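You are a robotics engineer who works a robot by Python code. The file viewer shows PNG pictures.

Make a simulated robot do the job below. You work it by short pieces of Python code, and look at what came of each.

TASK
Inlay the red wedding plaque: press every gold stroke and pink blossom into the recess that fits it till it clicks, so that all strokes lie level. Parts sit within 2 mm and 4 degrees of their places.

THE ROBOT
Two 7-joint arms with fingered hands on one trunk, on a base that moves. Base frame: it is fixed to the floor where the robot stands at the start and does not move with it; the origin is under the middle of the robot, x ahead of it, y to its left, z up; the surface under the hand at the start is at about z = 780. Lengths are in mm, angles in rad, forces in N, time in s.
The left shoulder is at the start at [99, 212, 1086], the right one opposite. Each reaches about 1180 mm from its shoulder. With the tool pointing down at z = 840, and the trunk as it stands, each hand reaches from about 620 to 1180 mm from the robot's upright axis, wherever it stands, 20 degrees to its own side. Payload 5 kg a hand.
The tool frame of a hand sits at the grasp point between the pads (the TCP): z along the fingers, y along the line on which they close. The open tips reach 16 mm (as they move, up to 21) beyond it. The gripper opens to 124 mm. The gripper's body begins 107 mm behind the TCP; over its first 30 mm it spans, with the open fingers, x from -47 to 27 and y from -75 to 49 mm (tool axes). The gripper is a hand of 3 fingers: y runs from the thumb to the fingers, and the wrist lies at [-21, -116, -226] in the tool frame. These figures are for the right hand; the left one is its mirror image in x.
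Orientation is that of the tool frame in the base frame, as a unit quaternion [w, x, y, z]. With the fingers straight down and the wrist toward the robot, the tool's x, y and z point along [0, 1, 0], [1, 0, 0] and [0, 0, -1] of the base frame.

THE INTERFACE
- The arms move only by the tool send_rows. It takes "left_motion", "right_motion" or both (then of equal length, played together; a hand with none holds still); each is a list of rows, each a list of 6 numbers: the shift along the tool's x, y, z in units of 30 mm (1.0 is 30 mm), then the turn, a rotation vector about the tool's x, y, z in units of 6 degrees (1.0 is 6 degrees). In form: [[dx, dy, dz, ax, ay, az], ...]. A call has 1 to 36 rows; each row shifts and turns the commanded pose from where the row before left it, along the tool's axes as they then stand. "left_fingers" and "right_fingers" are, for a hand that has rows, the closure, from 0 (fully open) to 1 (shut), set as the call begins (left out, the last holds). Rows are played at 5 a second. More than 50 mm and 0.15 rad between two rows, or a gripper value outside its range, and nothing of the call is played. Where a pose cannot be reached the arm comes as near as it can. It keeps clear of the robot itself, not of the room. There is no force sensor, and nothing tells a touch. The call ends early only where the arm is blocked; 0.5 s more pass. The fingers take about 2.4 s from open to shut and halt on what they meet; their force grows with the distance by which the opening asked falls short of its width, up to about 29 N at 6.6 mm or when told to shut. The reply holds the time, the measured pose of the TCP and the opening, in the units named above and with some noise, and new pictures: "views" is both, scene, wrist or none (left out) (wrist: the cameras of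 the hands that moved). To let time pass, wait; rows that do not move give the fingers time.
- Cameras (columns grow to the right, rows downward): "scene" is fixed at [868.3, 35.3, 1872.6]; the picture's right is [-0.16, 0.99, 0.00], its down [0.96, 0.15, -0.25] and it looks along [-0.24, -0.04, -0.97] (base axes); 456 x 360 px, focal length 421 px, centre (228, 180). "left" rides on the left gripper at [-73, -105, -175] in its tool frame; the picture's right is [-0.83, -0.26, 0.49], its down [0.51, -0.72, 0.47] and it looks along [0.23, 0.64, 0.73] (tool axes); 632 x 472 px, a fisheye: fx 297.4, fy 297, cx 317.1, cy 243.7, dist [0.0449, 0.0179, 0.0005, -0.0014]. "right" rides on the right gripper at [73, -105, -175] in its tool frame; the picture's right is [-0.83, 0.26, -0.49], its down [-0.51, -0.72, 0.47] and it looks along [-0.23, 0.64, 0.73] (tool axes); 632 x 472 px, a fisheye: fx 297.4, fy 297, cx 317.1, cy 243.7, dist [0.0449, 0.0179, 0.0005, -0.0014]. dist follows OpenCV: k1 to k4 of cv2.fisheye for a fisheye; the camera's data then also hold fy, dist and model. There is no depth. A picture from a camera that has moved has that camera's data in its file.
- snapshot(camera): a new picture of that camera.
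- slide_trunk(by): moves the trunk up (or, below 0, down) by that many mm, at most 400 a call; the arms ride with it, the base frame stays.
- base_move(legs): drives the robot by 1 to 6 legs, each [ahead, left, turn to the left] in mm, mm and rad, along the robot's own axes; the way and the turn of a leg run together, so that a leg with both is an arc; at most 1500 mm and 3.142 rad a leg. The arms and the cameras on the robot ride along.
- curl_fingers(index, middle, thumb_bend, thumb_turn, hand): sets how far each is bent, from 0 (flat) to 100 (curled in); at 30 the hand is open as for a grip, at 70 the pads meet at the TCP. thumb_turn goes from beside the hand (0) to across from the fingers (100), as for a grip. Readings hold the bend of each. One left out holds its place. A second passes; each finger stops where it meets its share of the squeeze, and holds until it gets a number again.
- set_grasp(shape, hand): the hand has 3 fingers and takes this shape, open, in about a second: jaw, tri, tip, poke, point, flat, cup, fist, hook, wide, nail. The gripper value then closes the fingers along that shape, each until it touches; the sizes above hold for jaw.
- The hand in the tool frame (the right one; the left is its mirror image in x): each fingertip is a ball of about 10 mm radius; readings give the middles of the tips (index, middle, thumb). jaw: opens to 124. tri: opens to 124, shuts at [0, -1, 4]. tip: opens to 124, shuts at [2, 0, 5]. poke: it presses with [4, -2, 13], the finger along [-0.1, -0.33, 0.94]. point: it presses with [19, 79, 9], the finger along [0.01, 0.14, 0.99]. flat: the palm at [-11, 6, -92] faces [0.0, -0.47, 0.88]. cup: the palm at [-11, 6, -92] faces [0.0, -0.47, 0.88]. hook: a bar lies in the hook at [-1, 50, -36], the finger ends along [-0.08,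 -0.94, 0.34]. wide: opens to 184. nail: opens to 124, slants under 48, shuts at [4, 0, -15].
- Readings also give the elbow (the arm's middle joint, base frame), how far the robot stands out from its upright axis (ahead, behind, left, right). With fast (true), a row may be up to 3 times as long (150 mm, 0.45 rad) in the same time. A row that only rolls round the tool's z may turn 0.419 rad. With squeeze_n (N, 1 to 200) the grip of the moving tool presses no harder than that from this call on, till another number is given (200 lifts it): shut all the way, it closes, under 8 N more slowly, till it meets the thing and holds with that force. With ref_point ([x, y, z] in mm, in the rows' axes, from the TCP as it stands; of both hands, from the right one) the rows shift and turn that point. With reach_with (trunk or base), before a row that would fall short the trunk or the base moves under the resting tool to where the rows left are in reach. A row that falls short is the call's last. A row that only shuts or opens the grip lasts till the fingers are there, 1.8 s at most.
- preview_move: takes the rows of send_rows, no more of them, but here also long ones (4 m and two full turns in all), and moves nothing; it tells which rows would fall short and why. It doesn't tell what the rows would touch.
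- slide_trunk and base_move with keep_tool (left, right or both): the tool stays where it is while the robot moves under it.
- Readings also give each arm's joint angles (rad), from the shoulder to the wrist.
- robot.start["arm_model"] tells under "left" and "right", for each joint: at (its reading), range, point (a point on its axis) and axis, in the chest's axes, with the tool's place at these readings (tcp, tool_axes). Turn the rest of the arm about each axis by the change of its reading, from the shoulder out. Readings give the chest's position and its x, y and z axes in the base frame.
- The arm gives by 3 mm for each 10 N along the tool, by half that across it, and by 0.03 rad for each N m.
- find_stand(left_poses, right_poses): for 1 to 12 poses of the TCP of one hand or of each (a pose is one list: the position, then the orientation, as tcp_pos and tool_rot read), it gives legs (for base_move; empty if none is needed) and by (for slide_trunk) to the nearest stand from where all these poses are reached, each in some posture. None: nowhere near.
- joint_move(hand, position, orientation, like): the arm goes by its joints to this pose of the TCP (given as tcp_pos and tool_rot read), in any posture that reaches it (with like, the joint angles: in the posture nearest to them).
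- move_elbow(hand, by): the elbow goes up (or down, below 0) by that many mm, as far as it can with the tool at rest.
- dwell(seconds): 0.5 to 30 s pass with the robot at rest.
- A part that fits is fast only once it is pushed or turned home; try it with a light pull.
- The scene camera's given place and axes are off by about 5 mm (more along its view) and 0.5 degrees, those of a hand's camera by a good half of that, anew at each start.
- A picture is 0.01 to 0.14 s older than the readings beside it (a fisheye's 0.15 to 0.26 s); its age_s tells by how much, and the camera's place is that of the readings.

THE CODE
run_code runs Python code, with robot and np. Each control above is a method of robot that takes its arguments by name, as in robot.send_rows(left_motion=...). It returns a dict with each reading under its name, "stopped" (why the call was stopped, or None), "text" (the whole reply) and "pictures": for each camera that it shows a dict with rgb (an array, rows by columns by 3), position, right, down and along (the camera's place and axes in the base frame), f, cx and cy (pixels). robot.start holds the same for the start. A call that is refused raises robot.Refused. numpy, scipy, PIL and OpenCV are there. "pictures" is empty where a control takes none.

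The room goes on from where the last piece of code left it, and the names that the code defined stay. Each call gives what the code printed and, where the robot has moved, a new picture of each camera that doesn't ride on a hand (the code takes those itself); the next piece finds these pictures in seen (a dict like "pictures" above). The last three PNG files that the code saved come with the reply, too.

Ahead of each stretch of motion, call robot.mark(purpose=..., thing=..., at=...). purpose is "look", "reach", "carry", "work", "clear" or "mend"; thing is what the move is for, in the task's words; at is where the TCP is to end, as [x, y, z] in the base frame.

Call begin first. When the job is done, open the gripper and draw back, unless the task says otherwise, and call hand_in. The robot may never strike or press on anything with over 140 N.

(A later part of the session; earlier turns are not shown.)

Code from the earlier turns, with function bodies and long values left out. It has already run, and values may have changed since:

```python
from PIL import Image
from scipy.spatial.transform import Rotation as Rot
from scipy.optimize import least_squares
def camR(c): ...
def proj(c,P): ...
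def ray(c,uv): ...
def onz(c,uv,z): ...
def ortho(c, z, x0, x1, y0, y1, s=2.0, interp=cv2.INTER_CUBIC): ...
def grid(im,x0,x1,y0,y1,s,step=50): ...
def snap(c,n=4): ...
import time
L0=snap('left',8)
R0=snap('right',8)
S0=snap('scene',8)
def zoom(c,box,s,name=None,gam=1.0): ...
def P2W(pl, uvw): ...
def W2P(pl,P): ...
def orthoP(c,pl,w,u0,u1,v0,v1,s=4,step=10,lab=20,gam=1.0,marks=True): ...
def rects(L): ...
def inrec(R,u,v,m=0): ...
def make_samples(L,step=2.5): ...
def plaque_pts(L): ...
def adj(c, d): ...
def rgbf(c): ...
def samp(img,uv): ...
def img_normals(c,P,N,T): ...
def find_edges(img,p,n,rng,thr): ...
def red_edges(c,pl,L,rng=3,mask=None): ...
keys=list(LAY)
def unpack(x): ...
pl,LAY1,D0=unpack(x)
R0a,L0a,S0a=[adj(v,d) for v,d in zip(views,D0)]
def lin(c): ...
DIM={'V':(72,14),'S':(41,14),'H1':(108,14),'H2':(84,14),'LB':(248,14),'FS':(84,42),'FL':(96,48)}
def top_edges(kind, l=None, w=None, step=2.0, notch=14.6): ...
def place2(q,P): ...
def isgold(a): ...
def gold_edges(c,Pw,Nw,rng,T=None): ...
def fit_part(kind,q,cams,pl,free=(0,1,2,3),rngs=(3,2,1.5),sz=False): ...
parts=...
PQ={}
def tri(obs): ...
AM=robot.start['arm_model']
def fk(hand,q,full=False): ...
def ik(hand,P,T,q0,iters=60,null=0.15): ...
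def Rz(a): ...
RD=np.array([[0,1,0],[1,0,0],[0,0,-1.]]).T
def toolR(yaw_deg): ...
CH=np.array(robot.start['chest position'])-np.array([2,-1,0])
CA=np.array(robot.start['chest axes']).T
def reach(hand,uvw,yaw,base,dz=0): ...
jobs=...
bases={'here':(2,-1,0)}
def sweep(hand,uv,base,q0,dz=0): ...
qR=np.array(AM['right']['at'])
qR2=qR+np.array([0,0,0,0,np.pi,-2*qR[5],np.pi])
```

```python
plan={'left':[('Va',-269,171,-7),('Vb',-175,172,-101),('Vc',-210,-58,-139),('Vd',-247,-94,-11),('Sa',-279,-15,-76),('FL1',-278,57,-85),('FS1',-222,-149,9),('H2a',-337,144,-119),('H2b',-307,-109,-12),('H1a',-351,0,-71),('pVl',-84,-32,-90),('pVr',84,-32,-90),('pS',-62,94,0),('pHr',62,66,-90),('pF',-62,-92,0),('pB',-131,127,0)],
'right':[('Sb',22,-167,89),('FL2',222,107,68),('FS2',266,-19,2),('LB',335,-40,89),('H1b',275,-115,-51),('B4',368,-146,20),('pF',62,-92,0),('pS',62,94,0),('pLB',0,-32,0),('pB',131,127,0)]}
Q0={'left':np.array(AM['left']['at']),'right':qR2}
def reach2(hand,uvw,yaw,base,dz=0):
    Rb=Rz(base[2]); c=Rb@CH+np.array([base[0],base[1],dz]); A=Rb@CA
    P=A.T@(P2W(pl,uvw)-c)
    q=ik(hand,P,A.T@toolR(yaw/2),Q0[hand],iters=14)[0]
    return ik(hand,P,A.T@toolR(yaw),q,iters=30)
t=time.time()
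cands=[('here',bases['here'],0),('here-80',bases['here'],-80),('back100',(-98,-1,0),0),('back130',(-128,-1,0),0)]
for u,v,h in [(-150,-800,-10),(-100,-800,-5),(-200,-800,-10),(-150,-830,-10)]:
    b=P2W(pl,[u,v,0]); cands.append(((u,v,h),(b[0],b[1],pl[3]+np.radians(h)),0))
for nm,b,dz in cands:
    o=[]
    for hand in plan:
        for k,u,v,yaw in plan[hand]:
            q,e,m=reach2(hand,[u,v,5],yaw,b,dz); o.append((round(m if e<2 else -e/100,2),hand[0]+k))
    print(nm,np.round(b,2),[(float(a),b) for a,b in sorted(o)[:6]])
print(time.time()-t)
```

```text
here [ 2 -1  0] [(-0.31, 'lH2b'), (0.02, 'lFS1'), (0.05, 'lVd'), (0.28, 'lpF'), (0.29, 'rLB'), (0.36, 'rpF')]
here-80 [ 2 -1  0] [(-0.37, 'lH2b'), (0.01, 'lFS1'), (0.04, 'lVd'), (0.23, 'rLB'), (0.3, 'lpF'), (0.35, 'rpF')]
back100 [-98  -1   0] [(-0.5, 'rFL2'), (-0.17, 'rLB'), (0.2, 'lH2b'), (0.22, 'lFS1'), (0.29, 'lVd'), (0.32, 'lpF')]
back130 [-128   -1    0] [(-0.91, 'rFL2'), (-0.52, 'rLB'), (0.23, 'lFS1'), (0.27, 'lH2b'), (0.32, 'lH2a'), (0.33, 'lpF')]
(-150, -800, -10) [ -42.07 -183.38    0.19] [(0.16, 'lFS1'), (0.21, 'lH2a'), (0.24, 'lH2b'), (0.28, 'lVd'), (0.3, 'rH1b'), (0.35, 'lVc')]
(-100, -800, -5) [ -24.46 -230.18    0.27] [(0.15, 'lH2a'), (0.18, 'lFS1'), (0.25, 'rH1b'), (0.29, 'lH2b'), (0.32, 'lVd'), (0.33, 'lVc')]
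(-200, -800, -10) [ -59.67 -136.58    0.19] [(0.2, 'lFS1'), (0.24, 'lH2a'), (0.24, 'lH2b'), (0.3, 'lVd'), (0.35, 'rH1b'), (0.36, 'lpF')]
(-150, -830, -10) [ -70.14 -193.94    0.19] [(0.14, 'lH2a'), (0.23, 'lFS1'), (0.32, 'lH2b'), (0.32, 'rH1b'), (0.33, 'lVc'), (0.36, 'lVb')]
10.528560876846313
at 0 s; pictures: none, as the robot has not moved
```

```python
robot.mark(purpose='reach',thing='gold strokes and red plaque',at=[690,-182,1032])
r=robot.base_move(legs=[[-75,-129,0.194]])
print(r['text'])
ST=r
L1=snap('left',4); R1=snap('right',4)
Image.fromarray(np.hstack([L1['rgb'],R1['rgb']])).save('a.png')
```

```text
clock: 1.9
left_tcp_pos: [412.7, 297.9, 1102.7]
left_tool_rot: [0.001, 0.634, 0.774, -0.001]
left_width: 123.7
left_shape: jaw
left_bend: [30.0, 30.0, 30.0, 97.0]
left_fingertips: [[-9.0, 70.9, 3.9], [16.0, 70.5, 5.1], [0.4, -72.1, 3.0]]
left_joint angles: [1.705, 1.101, -0.257, 2.314, 1.381, -2.007, 0.862]
left_elbow: [121.2, 550.2, 1008.6]
right_tcp_pos: [691.3, -174.9, 1031.8]
right_tool_rot: [0.0, 0.634, 0.773, 0.0]
right_width: 123.8
right_shape: jaw
right_bend: [30.0, 30.0, 30.0, 97.0]
right_fingertips: [[9.1, 71.3, 3.3], [-16.3, 72.4, 5.3], [0.3, -72.4, 2.5]]
right_joint angles: [1.965, 0.827, -0.871, 2.039, -2.082, 1.784, -2.194]
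right_elbow: [474.6, -583.9, 1027.3]
trunk travel left (down, up): [-275.0, 288.0]
robot x, y, heading: [-65.0, -131.6, 0.193]
stands out: [827.0, 297.0, 731.0, 638.0]
chest position: [17.6, -118.0, 1097.8]
chest axes: [[0.7917, 0.1575, -0.5902], [-0.1956, 0.9807, -0.0006], [0.5787, 0.1159, 0.8073]]
at 2 s; pictures: scene, a.png
```

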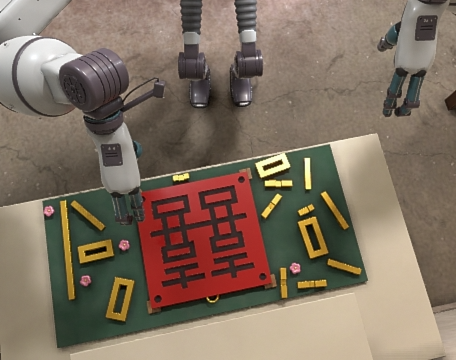

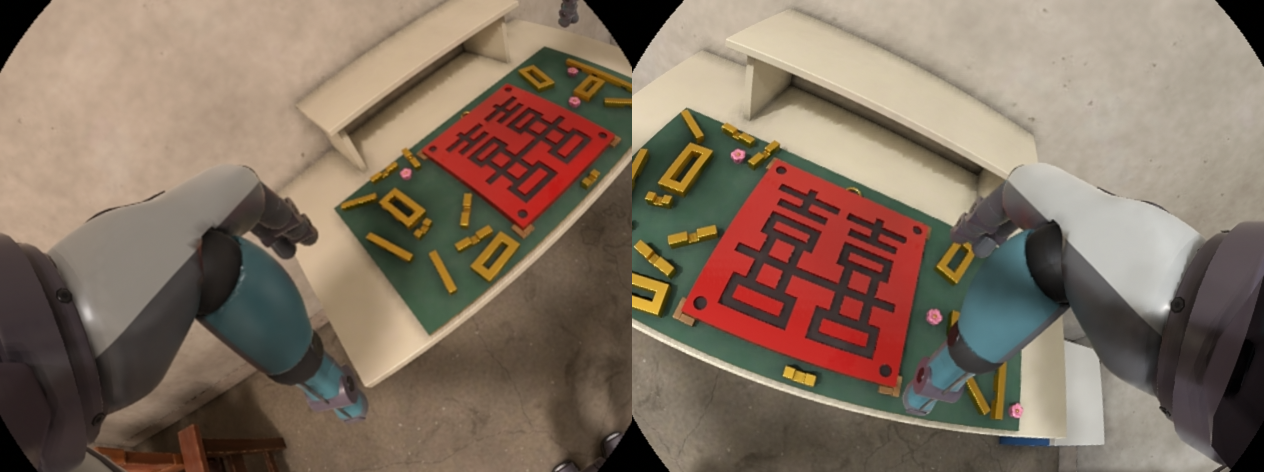

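```python
def red_edges(c,pl,L,rng=3,mask=None):
    P,N,K=plaque_pts(L); Pw=P2W(pl,P); Nw=P2W(pl,P+N)-Pw; T=np.cross(Nw,[0,0,1.])
    p,n,sc=img_normals(c,Pw,Nw,T)
    im=rgbf(c); e,ok,g=find_edges(np.ascontiguousarray(lin(c)[...,0]),p,n,rng,7)
    a=samp(im,(e+2.0*n)[:,None])[:,0]; b=samp(im,(e-2.5*n)[:,None])[:,0]
    ok&=(a[:,0]>1.9*a[:,1])&(a[:,0]>105)&(a[:,0]>1.9*a[:,2])&(b[:,0]<0.72*a[:,0])&(b[:,1]<120)
    h,w=im.shape[:2]; ok&=(e[:,0]>4)&(e[:,0]<w-5)&(e[:,1]>4)&(e[:,1]<h-5)
    if c.get('model')=='fisheye': ok&=np.hypot(e[:,0]-c['cx'],e[:,1]-c['cy'])<335
    if mask is not None: ok&=mask
    return e,n,ok
CAL={'right':D0[0].copy(),'left':D0[1].copy(),'scene':D0[2].copy()}
L=dict(LAY1)
DB=[]
def add_view(name,c,mask=None,d0=None):
    c['cam']=name; c['mask']=mask
    c['d']=np.zeros(6) if d0 is None else d0
    DB.append(c)
def solve_cam(c0,mask=None,rngs=(5,3,2,1.5),prior=(2.,.008),verbose=False):
    # c0: calibrated camera; returns the camera as the plaque pattern has it
    d=np.zeros(6); P=P2W(pl,plaque_pts(L)[0]); pr=np.array([prior[0]]*3+[prior[1]]*3)
    for rng in rngs:
        e,n,ok=red_edges(adj(c0,d),pl,L,rng,mask)
        f=lambda d: np.r_[(np.sum((proj(adj(c0,d),P[ok])-e[ok])*n[ok],1)-BIAS)/0.3,d/pr*3]
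        s=least_squares(f,d,loss='cauchy',x_scale=pr); d=s.x
    c=adj(c0,d); c['nfit']=int(ok.sum()); c['rms']=float(np.median(np.abs(s.fun[:-6]))*.3*1.48) if ok.sum() else 0; c['dd']=d; c['E']=(e,n,ok)
    return c
BIAS=0.
for nm,c in [('right',R0),('left',L0),('right',R1),('left',L1)]:
    add_view(nm,c); q=solve_cam(adj(c,CAL[nm])); c['E']=q['E']
    print(nm,q['nfit'],round(q['rms'],3),q['dd'][:3],np.degrees(q['dd'][3:]))
```

```text
right 1500 0.53 [0.02 0.13 0.34] [0.03 0.02 0.01]
left 1498 0.382 [-0.24 -0.06 -0.34] [-0.01 -0.02 -0.02]
right 1498 0.524 [2.7  2.1  0.29] [ 0.14  0.09 -0.08]
left 1494 0.449 [ 0.12  0.24 -0.84] [-0.   -0.15  0.06]
at 2 s; pictures: none, as the robot has not moved
```

```python
def quatR(q): return Rot.from_quat([q[1],q[2],q[3],q[0]]).as_matrix()
def Rquat(R): x,y,z,w=Rot.from_matrix(R).as_quat(); return [w,x,y,z]
def chest(st): 
    A=np.array(st['chest axes']).T; u,s,vt=np.linalg.svd(A); return np.array(st['chest position']),u@vt
def ikw(hand,P,R,q0,st=None):
    c,A=chest(st or ST); return ik(hand,A.T@(P-c),A.T@R,q0)
def fkw(hand,q,st=None):
    c,A=chest(st or ST); p,R=fk(hand,q); return c+A@p,A@R
Pt=P2W(pl,[266.4,-19.5,110]); Rt=toolR(1.5)
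q2,e,m=ikw('right',Pt,Rt,qR2); print(q2,e,m)
q1=np.array(ST['right_joint angles'])
for s in np.linspace(0,1,9):
    p,R=fkw('right',q1+(q2-q1)*s); print(W2P(pl,p),W2P(pl,p+R@[0,85,0]),W2P(pl,p+R@[73,-105,-175]))
```

```text
[ 1.9   1.01 -1.05  1.69  1.17 -1.26  0.44] 2.6488721609346817e-13 0.7443477887649326
[ 100.6  -111.84  230.  ] [114.21 -27.94 230.03] [  11.65 -203.85  404.93]
[ -16.41 -121.52  250.05] [ -8.37 -38.83 232.09] [  17.85 -188.65  453.27]
[ -85.56 -129.97  339.49] [-90.4  -57.13 295.96] [  67.19 -151.34  491.77]
[-72.15 -95.87 451.23] [-104.15  -44.56  391.5 ] [142.32 -99.9  482.27]
[ 16.94 -17.07 513.11] [-47.56  10.68 465.21] [206.   -63.62 417.89]
[137.52  67.25 479.36] [ 55.63  87.91 469.76] [230.39 -64.07 334.07]
[235.34 106.74 361.3 ] [165.17 145.71 389.28] [218.63 -92.8  278.33]
[277.31  74.54 216.49] [241.27 143.87 249.95] [ 198.61 -120.46  269.03]
[266.4 -19.5 110. ] [264.17  65.47 110.  ] [ 196.17 -126.37  285.  ]
at 2 s; pictures: none, as the robot has not moved
```

```python
robot.mark(purpose='reach',thing='small gold frame stroke (right)',at=[float(a) for a in P2W(pl,[266.4,-19.5,2])])
r=robot.joint_move(hand='right',position=[float(a) for a in Pt],orientation=[float(a) for a in Rquat(Rt)],like=[float(a) for a in q2])
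print(r['text']); ST=r
print('cmd',Pt,'err',np.array(r['right_tcp_pos'])-Pt,np.degrees(Rot.from_matrix(quatR(r['right_tool_rot'])@Rt.T).as_rotvec()))
R2=snap('right',4); L2=snap('left',4)
Image.fromarray(R2['rgb']).resize((1264,944),Image.LANCZOS).save('a.png')
zoom(L2,(452,0,632,180),6,'b.png',.8)
```

```text
clock: 9.1
left_tcp_pos: [413.0, 296.9, 1101.4]
left_tool_rot: [0.0, 0.634, 0.774, 0.0]
left_width: 123.7
left_shape: jaw
left_bend: [30.0, 30.0, 30.0, 97.0]
left_fingertips: [[-9.0, 70.9, 3.9], [16.0, 70.5, 5.1], [0.4, -72.1, 3.0]]
left_joint angles: [1.712, 1.1, -0.258, 2.313, 1.384, -2.011, 0.864]
left_elbow: [120.9, 549.3, 1011.3]
right_tcp_pos: [835.3, -298.4, 911.5]
right_tool_rot: [0.0, 0.556, 0.831, 0.001]
right_width: 123.9
right_shape: jaw
right_bend: [30.0, 30.0, 30.0, 97.0]
right_fingertips: [[9.1, 71.3, 3.3], [-16.3, 72.4, 5.3], [0.3, -72.4, 2.5]]
right_joint angles: [1.868, 0.997, -0.997, 1.695, 1.155, -1.285, 0.428]
right_elbow: [422.0, -646.4, 1008.7]
trunk travel left (down, up): [-275.0, 288.0]
robot x, y, heading: [-65.1, -132.1, 0.193]
stands out: [948.0, 297.0, 730.0, 689.0]
chest position: [17.6, -119.5, 1097.0]
chest axes: [[0.7911, 0.1578, -0.591], [-0.1956, 0.9807, 0.0], [0.5796, 0.1157, 0.8066]]
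cmd [ 835.07 -298.28  911.54] err [ 0.23 -0.12 -0.04] [ 0.1  -0.06  0.31]
at 9 s; pictures: scene, a.png, b.png
```

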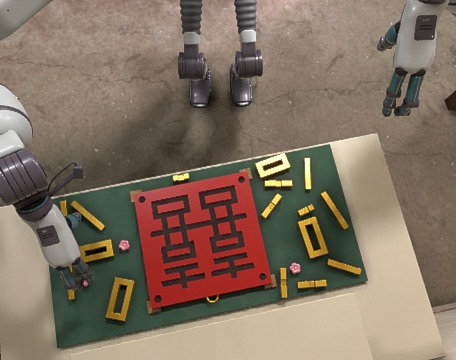

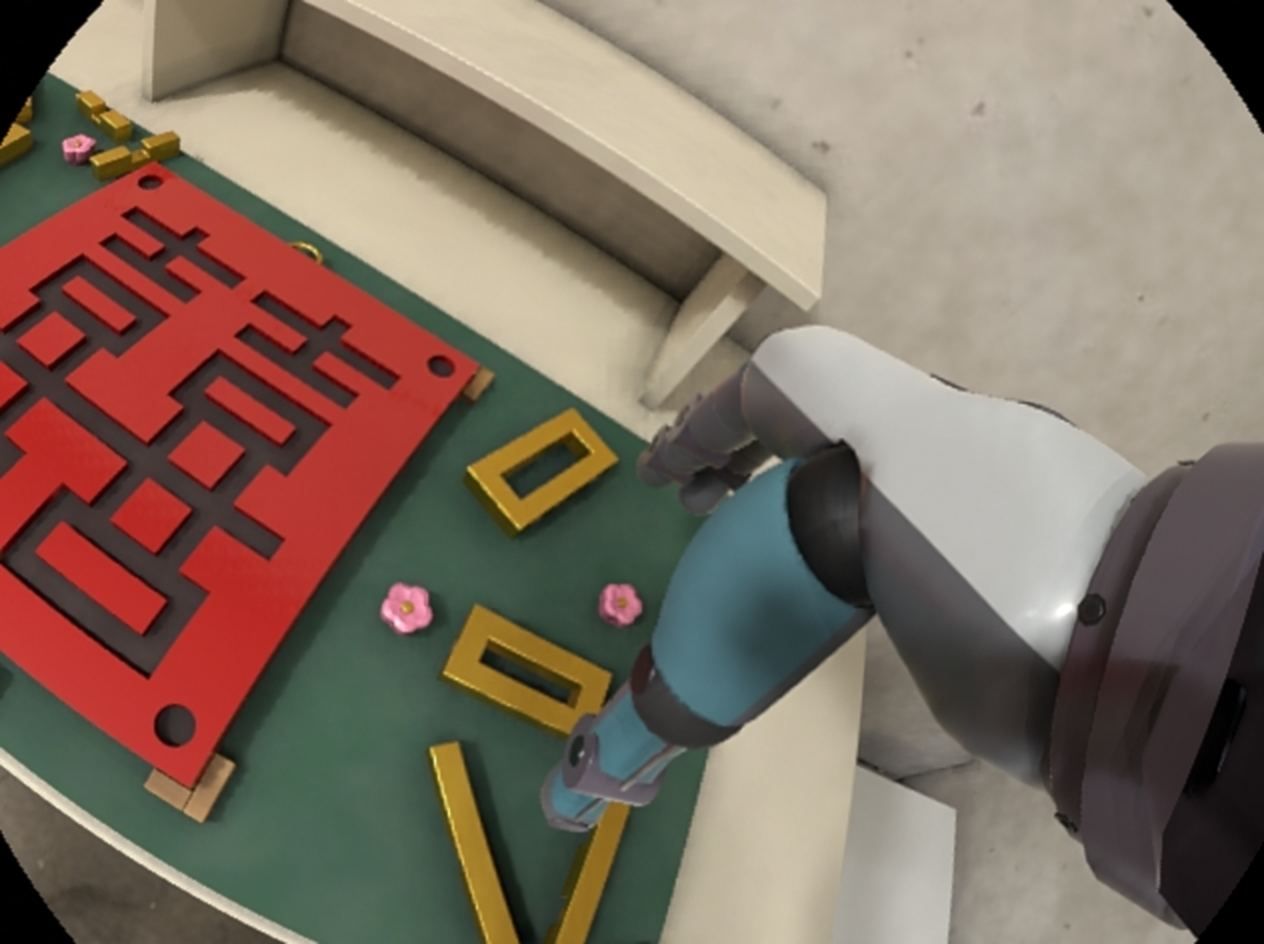

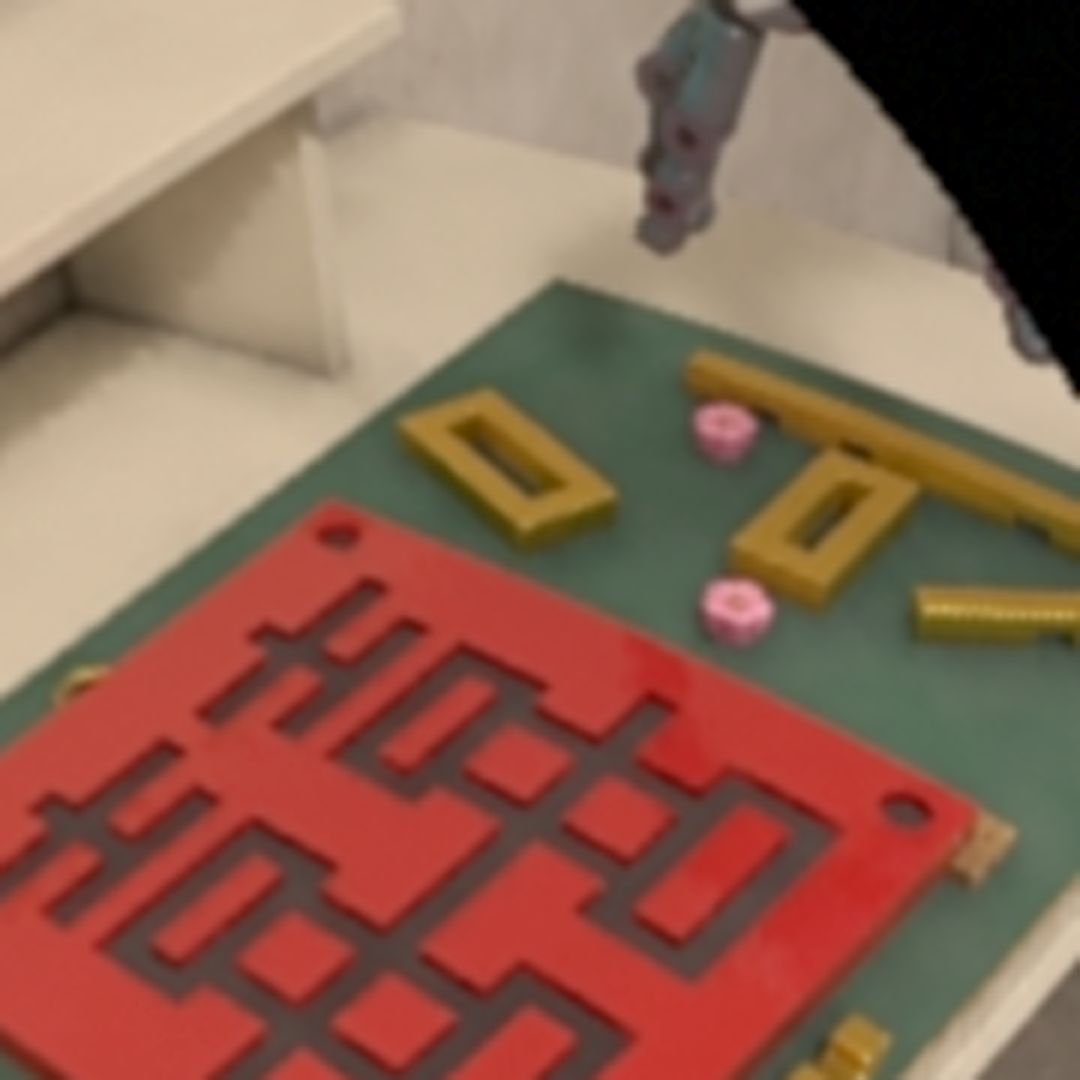

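```python
GAM=1.0
def lin(c):
    if c.get('ling')!=GAM: c['lin']=(255*(rgbf(c)/255.)**GAM).astype(np.float32); c['ling']=GAM
    return c['lin']
for nm,c in [('right',R2),('left',L2),('scene',S0)]: add_view(nm,c)
def bundle(views,fitL=True,verbose=True,sp=0.4,sr=0.002):
    global pl,L,CAL,BIASC
    cams=['right','left','scene']; ks=keys if fitL else []
    nk=len(ks); nv=len(views)
    # linearised normal equations, edges found once per pass
    for it in range(2):
        x0=np.r_[pl,[L[k] for k in ks],np.concatenate([CAL[c] for c in cams]),[BIASC[c] for c in cams]]
        ng=len(x0); H=np.zeros((ng+6*nv,)*2); g=np.zeros(ng+6*nv); rms=[]
        for j,v in enumerate(views):
            ci=cams.index(v['cam']); ca=adj(adj(v,CAL[v['cam']]),v['d'])
            if it==0:
                q=solve_cam(adj(v,CAL[v['cam']]),v['mask']); v['d']=q['dd']; ca=q
            e,n,ok=red_edges(ca,pl,L,1.5,v['mask'])
            def f(x,d):
                LL=dict(L); LL.update(zip(ks,x[4:4+nk])); P=P2W(x[:4],plaque_pts(LL)[0][ok])
                return np.sum((proj(adj(adj(v,x[4+nk+6*ci:4+nk+6*ci+6]),d),P)-e[ok])*n[ok],1)-x[4+nk+18+ci]
            r0=f(x0,v['d']); J=np.zeros((len(r0),ng+6))
            for i in list(range(4+nk))+list(range(4+nk+6*ci,4+nk+6*ci+6))+[4+nk+18+ci]:
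                xx=x0.copy(); xx[i]+=1e-4; J[:,i]=(f(xx,v['d'])-r0)/1e-4
            for i in range(6):
                dd=v['d'].copy(); dd[i]+=1e-4; J[:,ng+i]=(f(x0,dd)-r0)/1e-4
            w=1/(1+(r0/0.4)**2)/0.8**2; idx=np.r_[np.arange(ng),ng+6*j+np.arange(6)]
            H[np.ix_(idx,idx)]+=J.T@(J*w[:,None]); g[idx]+=J.T@(w*r0); rms.append(np.median(np.abs(r0))*1.48)
            # reading noise acts about the TCP
            a=np.array([0,44,212.]); A=np.eye(6)
            if v['cam']!='scene':
                A[:3,3:]=-np.array([[0,-a[2],a[1]],[a[2],0,-a[0]],[-a[1],a[0],0]]); sg=np.array([sp*v.get('sf',1)]*3+[sr]*3)
            else: sg=np.array([.01]*3+[1e-5]*3)
            A=A/sg[:,None]; ii=ng+6*j+np.arange(6); H[np.ix_(ii,ii)]+=A.T@A; g[ii]+=A.T@A@v['d']
        for ci,c in enumerate(cams):
            sg=np.array([1.8]*3+[.003]*3) if c!='scene' else np.array([3,3,6]+[.005]*3); ii=4+nk+6*ci+np.arange(6)
            H[ii,ii]+=1/sg**2; g[ii]+=CAL[c]/sg**2; i=4+nk+18+ci; H[i,i]+=1/.3**2; g[i]+=BIASC[c]/.3**2
        C=np.linalg.inv(H+1e-9*np.eye(len(H))); dx=-C@g; x=x0+dx[:ng]
        pl=x[:4]; L=dict(L); L.update(zip(ks,x[4:4+nk]))
        for ci,c in enumerate(cams): CAL[c]=x[4+nk+6*ci:4+nk+6*ci+6]; BIASC[c]=x[4+nk+18+ci]
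        for j,v in enumerate(views): v['d']=v['d']+dx[ng+6*j:ng+6*j+6]
    if verbose:
        sd=np.sqrt(np.diag(C))
        print('pl',pl[:3],round(np.degrees(pl[3]),3),'sd',sd[:3],'rms',np.array(rms)); print({k:round(float(v),2) for k,v in L.items()},'bias',{k:round(float(v),2) for k,v in BIASC.items()})
        for ci,c in enumerate(cams): print(c,CAL[c][:3],np.degrees(CAL[c][3:]),'sd',sd[4+nk+6*ci:4+nk+6*ci+3])
        for v in views[-8:]:
            d=v['d']; print(' ',v['cam'],(d[:3]+np.cross(d[3:],[0,44,212.]))@camR(v),np.degrees(d[3:])@camR(v))
BIASC={'right':0.,'left':0.,'scene':0.}
R0['sf']=L0['sf']=3
t=time.time(); bundle(DB); print(time.time()-t)
zoom(R2,(170,180,340,390),7,'a.png',.8); zoom(R2,(0,130,250,380),6,'b.png',.8)
```

```text
pl [760.84 -41.49 800.69] 20.552 sd [1.21 1.18 1.69] rms [0.13 0.1  0.12 0.09 0.09 0.09 0.1 ]
{'PU': 150.77, 'PV': 146.07, 'hu': 131.48, 'hv': 126.65, 'hr': 9.13, 'cu': 62.21, 'W': 14.78, 'v1': 94.49, 'l1': 109.23, 'vt': 115.61, 'v2': 66.38, 'l2': 85.14, 'v3': 25.18, 'h3': 42.89, 'l3': 85.07, 'du': 22.09, 'v4': -32.09, 'l4': 249.78, 'v5': -92.42, 'h5': 49.02, 'l5': 97.01} bias {'right': 0.16, 'left': 0.2, 'scene': 0.2}
right [ 2.35  2.62 -3.12] [0.37 0.12 0.38] sd [1.26 1.32 1.27]
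left [-0.7  -0.08  3.29] [ 0.01 -0.14 -0.11] sd [1.33 1.37 1.32]
scene [ 2.65  2.06 -0.08] [-0.26  0.41  0.02] sd [2.52 2.51 2.2 ]
  right [-0.01  2.47 -0.61] [ 0.08  0.03 -0.01]
  left [ 0.77 -0.48 -0.39] [-0.08  0.03 -0.02]
  right [-0.26 -0.62  0.16] [-0.07 -0.11  0.02]
  left [ 0.09 -0.11  0.03] [ 0.06 -0.06 -0.  ]
  right [0.14 0.22 0.01] [ 0.22 -0.08 -0.05]
  left [-0.08  0.24 -0.08] [0.04 0.02 0.09]
  scene [ 0.  0. -0.] [ 0. -0. -0.]
2.370882749557495
at 9 s; pictures: a.png, b.png
```

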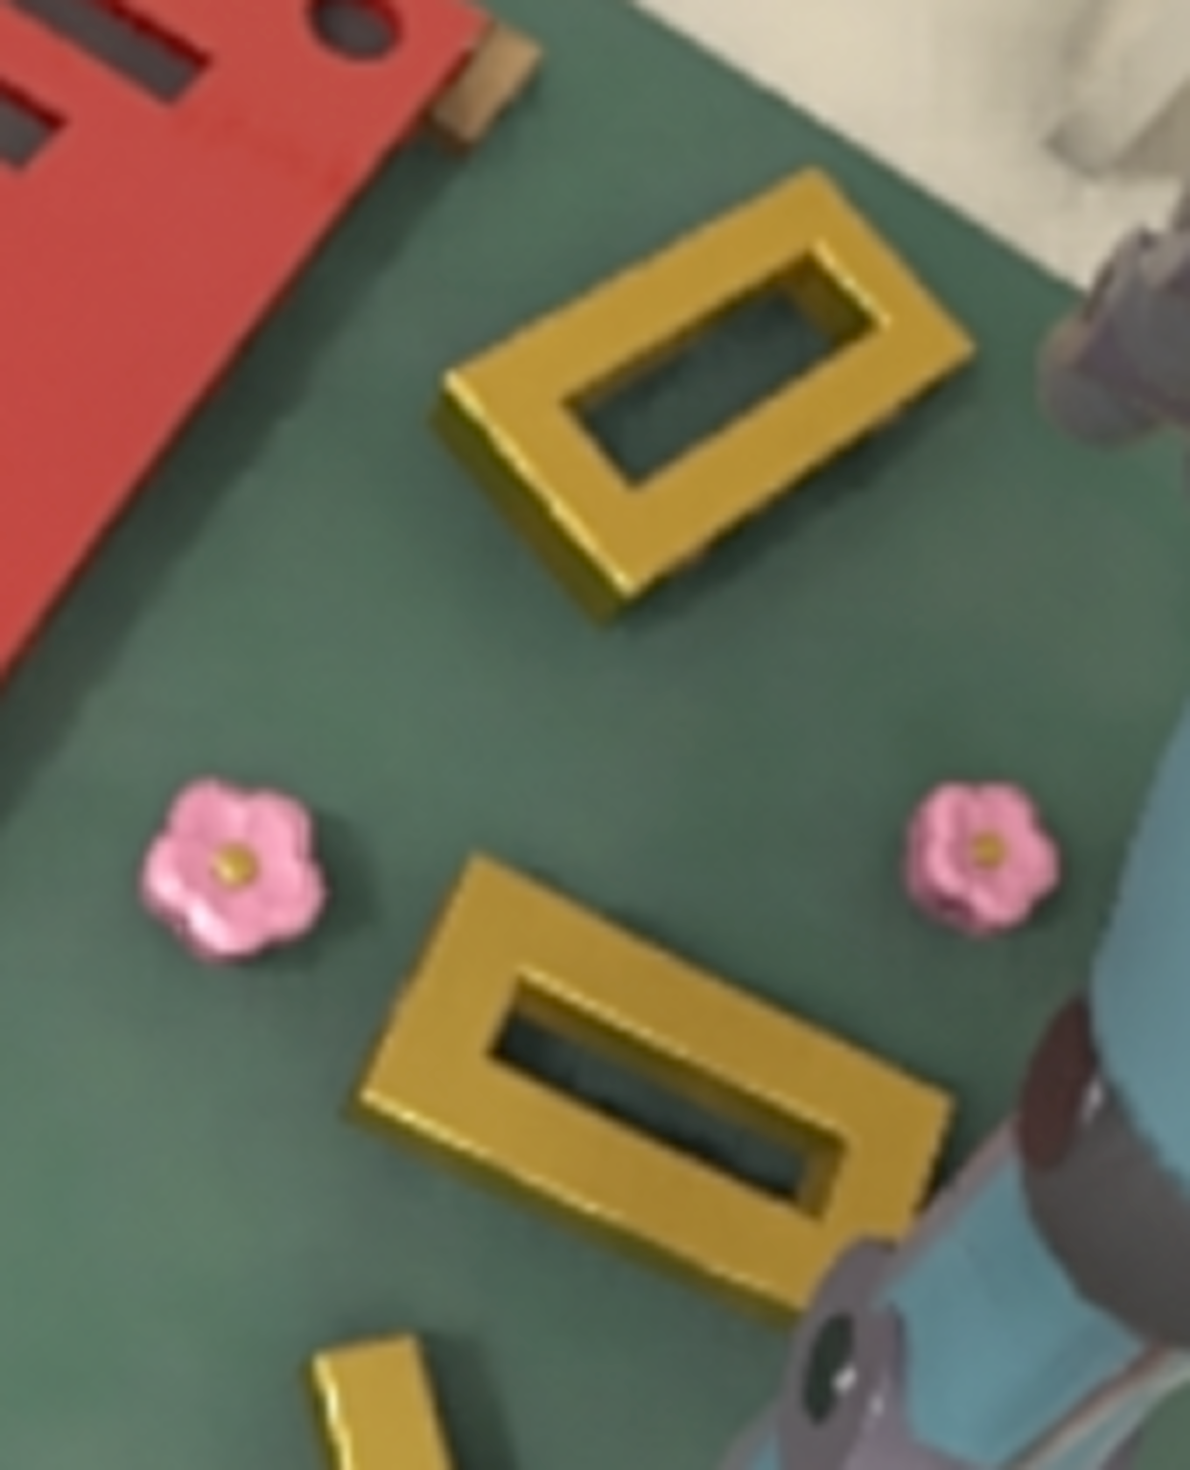

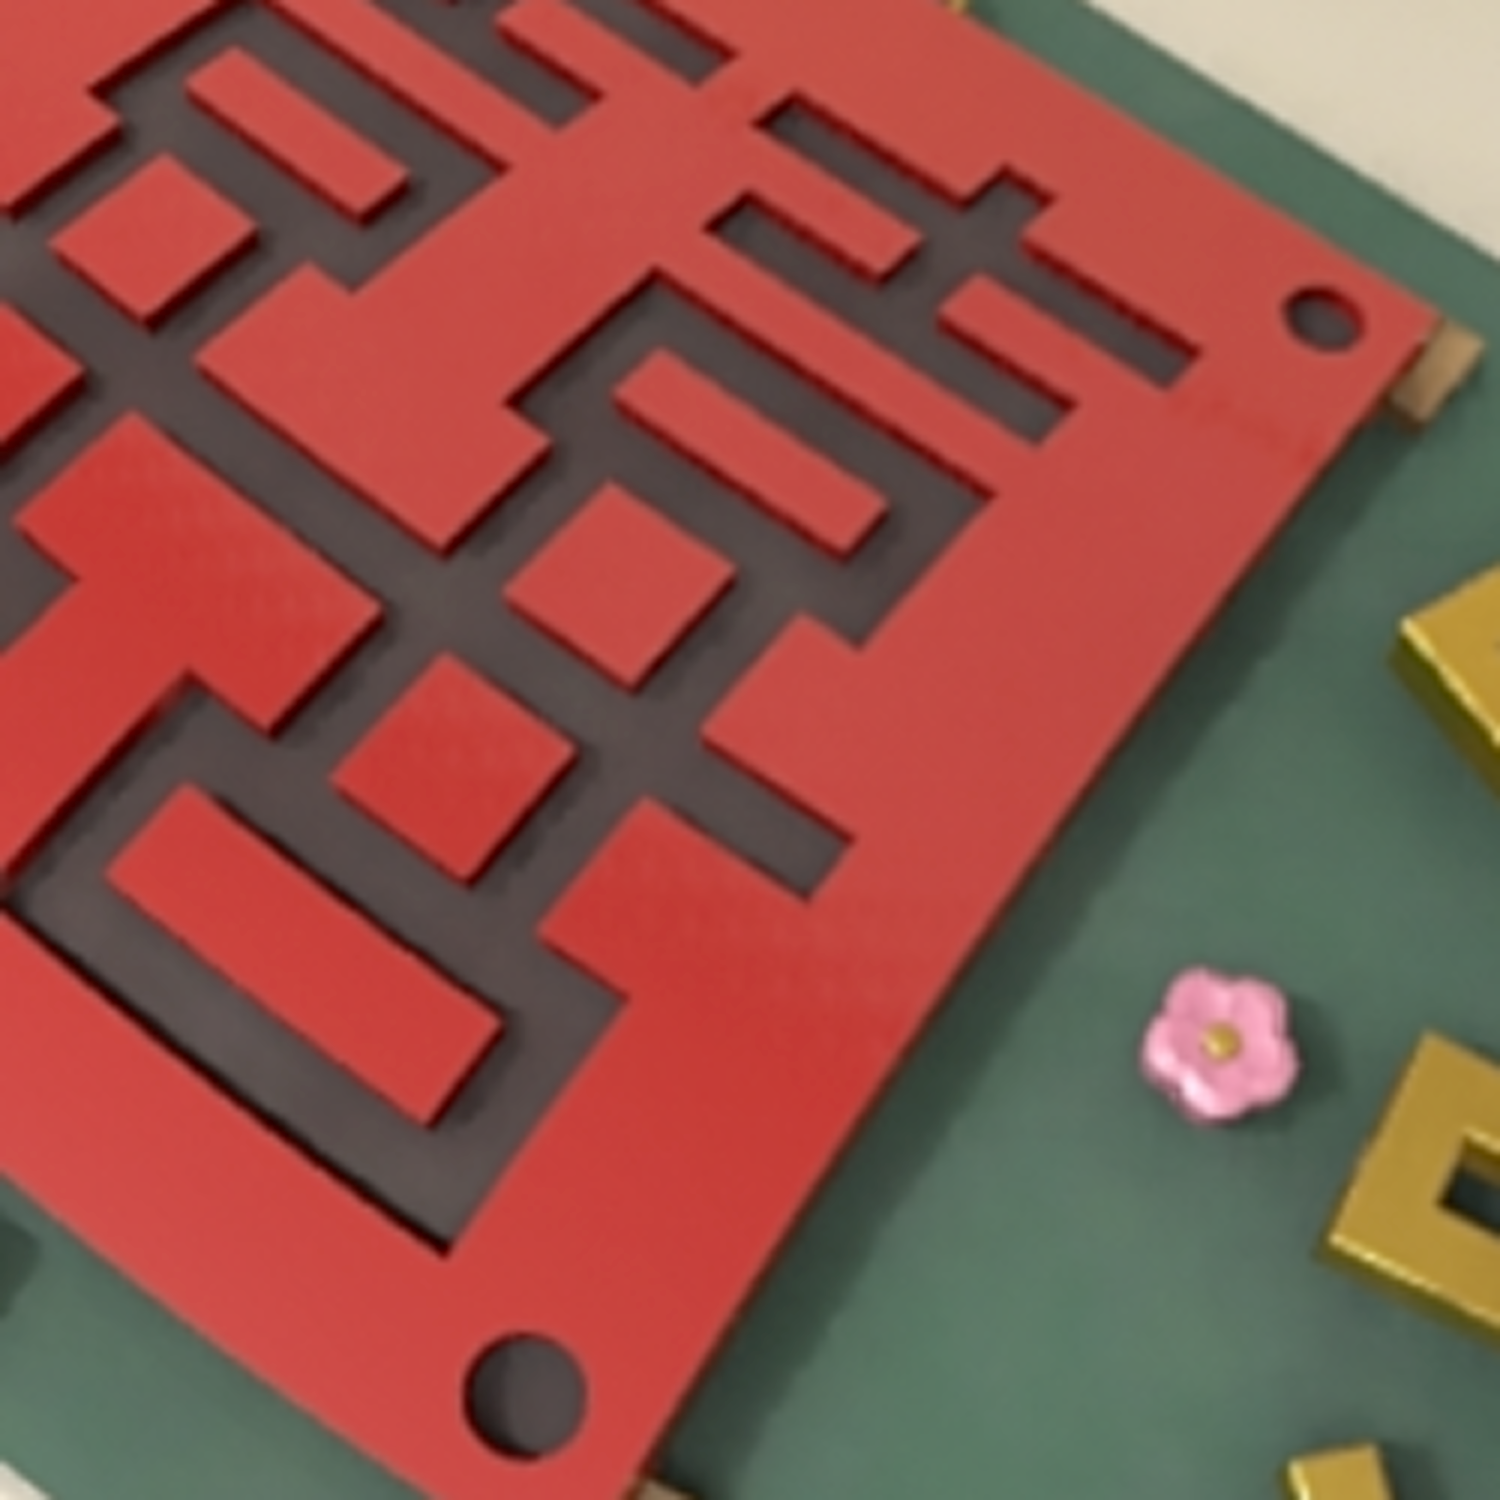

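```python
def camfix(v): return adj(adj(v,CAL[v['cam']]),v['d'])
for v in DB: v.pop('ling',None)
AC=[camfix(v) for v in DB]
for k,(kind,u,v,a) in parts.items():
    q,n,r=fit_part(kind,PQ[k][:4],AC,pl,sz=True,rngs=(2,1.5)); PQ[k]=q
    print(k,q[:2],round(np.degrees(q[2]),1),q[3:],n,round(r,2))
CMD={'right':(Pt.copy(),Rt.copy()),'left':(np.array(ST['left_tcp_pos']),quatR(ST['left_tool_rot']))}
LOG=[]
def path(hand,wps):
    # wps: (P,R,mm per row[,rad per row]); straight pieces
    P0,R0_=CMD[hand]; out=[]
    for w in wps:
        P,R=np.asarray(w[0],float),w[1]; st=w[2] if len(w)>2 else 40; sr=w[3] if len(w)>3 else 0.135
        rv=Rot.from_matrix(R0_.T@R).as_rotvec(); n=max(1,int(np.ceil(max(np.linalg.norm(P-P0)/st,np.linalg.norm(rv)/sr)-1e-6)))
        for i in range(1,n+1): out.append((P0+(P-P0)*i/n,R0_@Rot.from_rotvec(rv*i/n).as_matrix()))
        P0,R0_=P,R
    return out
def torows(hand,poses):
    P0,R0_=CMD[hand]; rows=[]
    for P,R in poses:
        rows.append([float(a) for a in np.r_[R0_.T@(P-P0)/30,np.degrees(Rot.from_matrix(R0_.T@R).as_rotvec())/6]]); P0,R0_=P,R
    return rows
def meas(hand,st=None):
    st=st or ST; return np.array(st[hand+'_tcp_pos']),quatR(st[hand+'_tool_rot'])
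def yawof(R): y=R[:,1]; return (np.degrees(np.arctan2(y[1],y[0])-pl[3])+180)%360-180
def report(hand):
    P,R=meas(hand); Pc,Rc=CMD[hand]
    print('%s t=%.1f tcp'%(hand,ST['clock']),W2P(pl,P),'yaw %.2f'%yawof(R),'dev',W2P(pl,P)-W2P(pl,Pc),np.degrees(Rot.from_matrix(R@Rc.T).as_rotvec()),'w',ST[hand+'_width'],'tips',ST[hand+'_fingertips'],'STOP' if ST['stopped'] else '',ST['stopped'] or '')
def play(poses,fingers={},quiet=False,**kw):
    global ST
    n=max(len(p) for p in poses.values()); a={}
    for h,p in poses.items():
        p=list(p)+[p[-1]]*(n-len(p)); poses[h]=p; a[h+'_motion']=torows(h,p)
        if fingers.get(h) is not None: a[h+'_fingers']=float(fingers[h])
    r=robot.send_rows(**a,**kw); ST=r
    for h,p in poses.items():
        CMD[h]=(p[-1][0].copy(),p[-1][1].copy())
        LOG.append((h,r['clock'],CMD[h],meas(h),r[h+'_width'],r[h+'_fingertips'],r[h+'_bend'],r[h+'_shape'],r[h+'_joint angles']))
        if not quiet or r['stopped']: report(h)
    if r['stopped']: print(r['text'])
    return r
def go(hand,wps,f=None,**kw): return play({hand:path(hand,wps)},{hand:f},**kw)
def W(u,v,w): return P2W(pl,[u,v,w])
def mark(p,thing,P): robot.mark(purpose=p,thing=thing,at=[float(a) for a in P])
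q=PQ['FS2']; Rg=toolR(np.degrees(q[2]))
Pg=W(q[0],q[1],28)+Rg@[2,0,0]
go('right',[(Pg,Rg,14)],f=0.55)
print(ST['right_bend'])
R3=snap('right',4); add_view('right',R3)
Image.fromarray(R3['rgb']).resize((1264,944),Image.LANCZOS).save('a.png'); zoom(R3,(220,210,420,410),6,'b.png',.7)
```

```text
H2a [-336.88  144.64] -29.1 [-2.62  1.08  1.28] [0, 98, 95, 98, 3, 98, 98] 0.14
Va [-247.52  168.78] -7.5 [-3.12 -0.53  0.75] [68, 69, 63, 54, 52, 55, 79] 0.16
Vb [-179.43  151.32] 79.3 [-2.66  0.36  0.34] [68, 67, 67, 62, 64, 63, 80] 0.12
FL1 [-278.4    57.28] 95.2 [-2.62  1.34  0.88] [27, 232, 232, 232, 20, 232, 232] 0.11
H1a [-351.14    0.74] 108.7 [-2.25  1.11  0.73] [0, 122, 39, 122, 0, 122, 122] 0.1
Sa [-278.85  -14.68] 14.1 [-2.77  0.82  0.79] [0, 47, 48, 47, 0, 47, 42] 0.11
Vc [-194.01  -43.59] 40.7 [-2.89  0.07  0.43] [40, 80, 80, 80, 0, 79, 79] 0.09
Vd [-225.5   -98.31] -11.3 [-2.85 -0.65  0.84] [0, 80, 74, 80, 0, 79, 62] 0.1
H2b [-306.93 -108.86] 77.8 [-2.29  1.    0.06] [0, 98, 0, 98, 0, 98, 23] 0.06
FS1 [-221.9  -149.29] 9.1 [-2.46  0.7   0.56] [0, 196, 96, 196, 0, 196, 0] 0.07
Sb [  22.58 -166.68] -1.0 [-3.25  0.51  0.29] [48, 48, 48, 46, 0, 48, 43] 0.16
FL2 [222.52 107.6 ] 67.7 [-2.65  1.43  0.51] [232, 226, 198, 227, 232, 227, 232] 0.12
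FS2 [266.9  -19.38] 1.5 [-2.79  1.04  0.52] [98, 196, 20, 192, 182, 193, 185] 0.11
LB [335.78 -39.99] 88.8 [-2.63  2.02  1.31] [76, 179, 101, 156, 70, 156, 262] 0.16
H1b [ 275.37 -114.72] -50.6 [-3.17  0.66  0.65] [54, 62, 70, 57, 101, 58, 91] 0.17
right t=10.8 tcp [264.88 -19.9   27.51] yaw 1.88 dev [-0.02 -0.47 -0.49] [ 0.1  -0.06  0.35] w 56.9 tips [[7.6, 37.0, 5.2], [-14.6, 38.0, 4.8], [-0.4, -40.0, 3.7]]  
[52.0, 52.0, 51.0, 100.0]
at 11 s; pictures: scene, a.png, b.png
```

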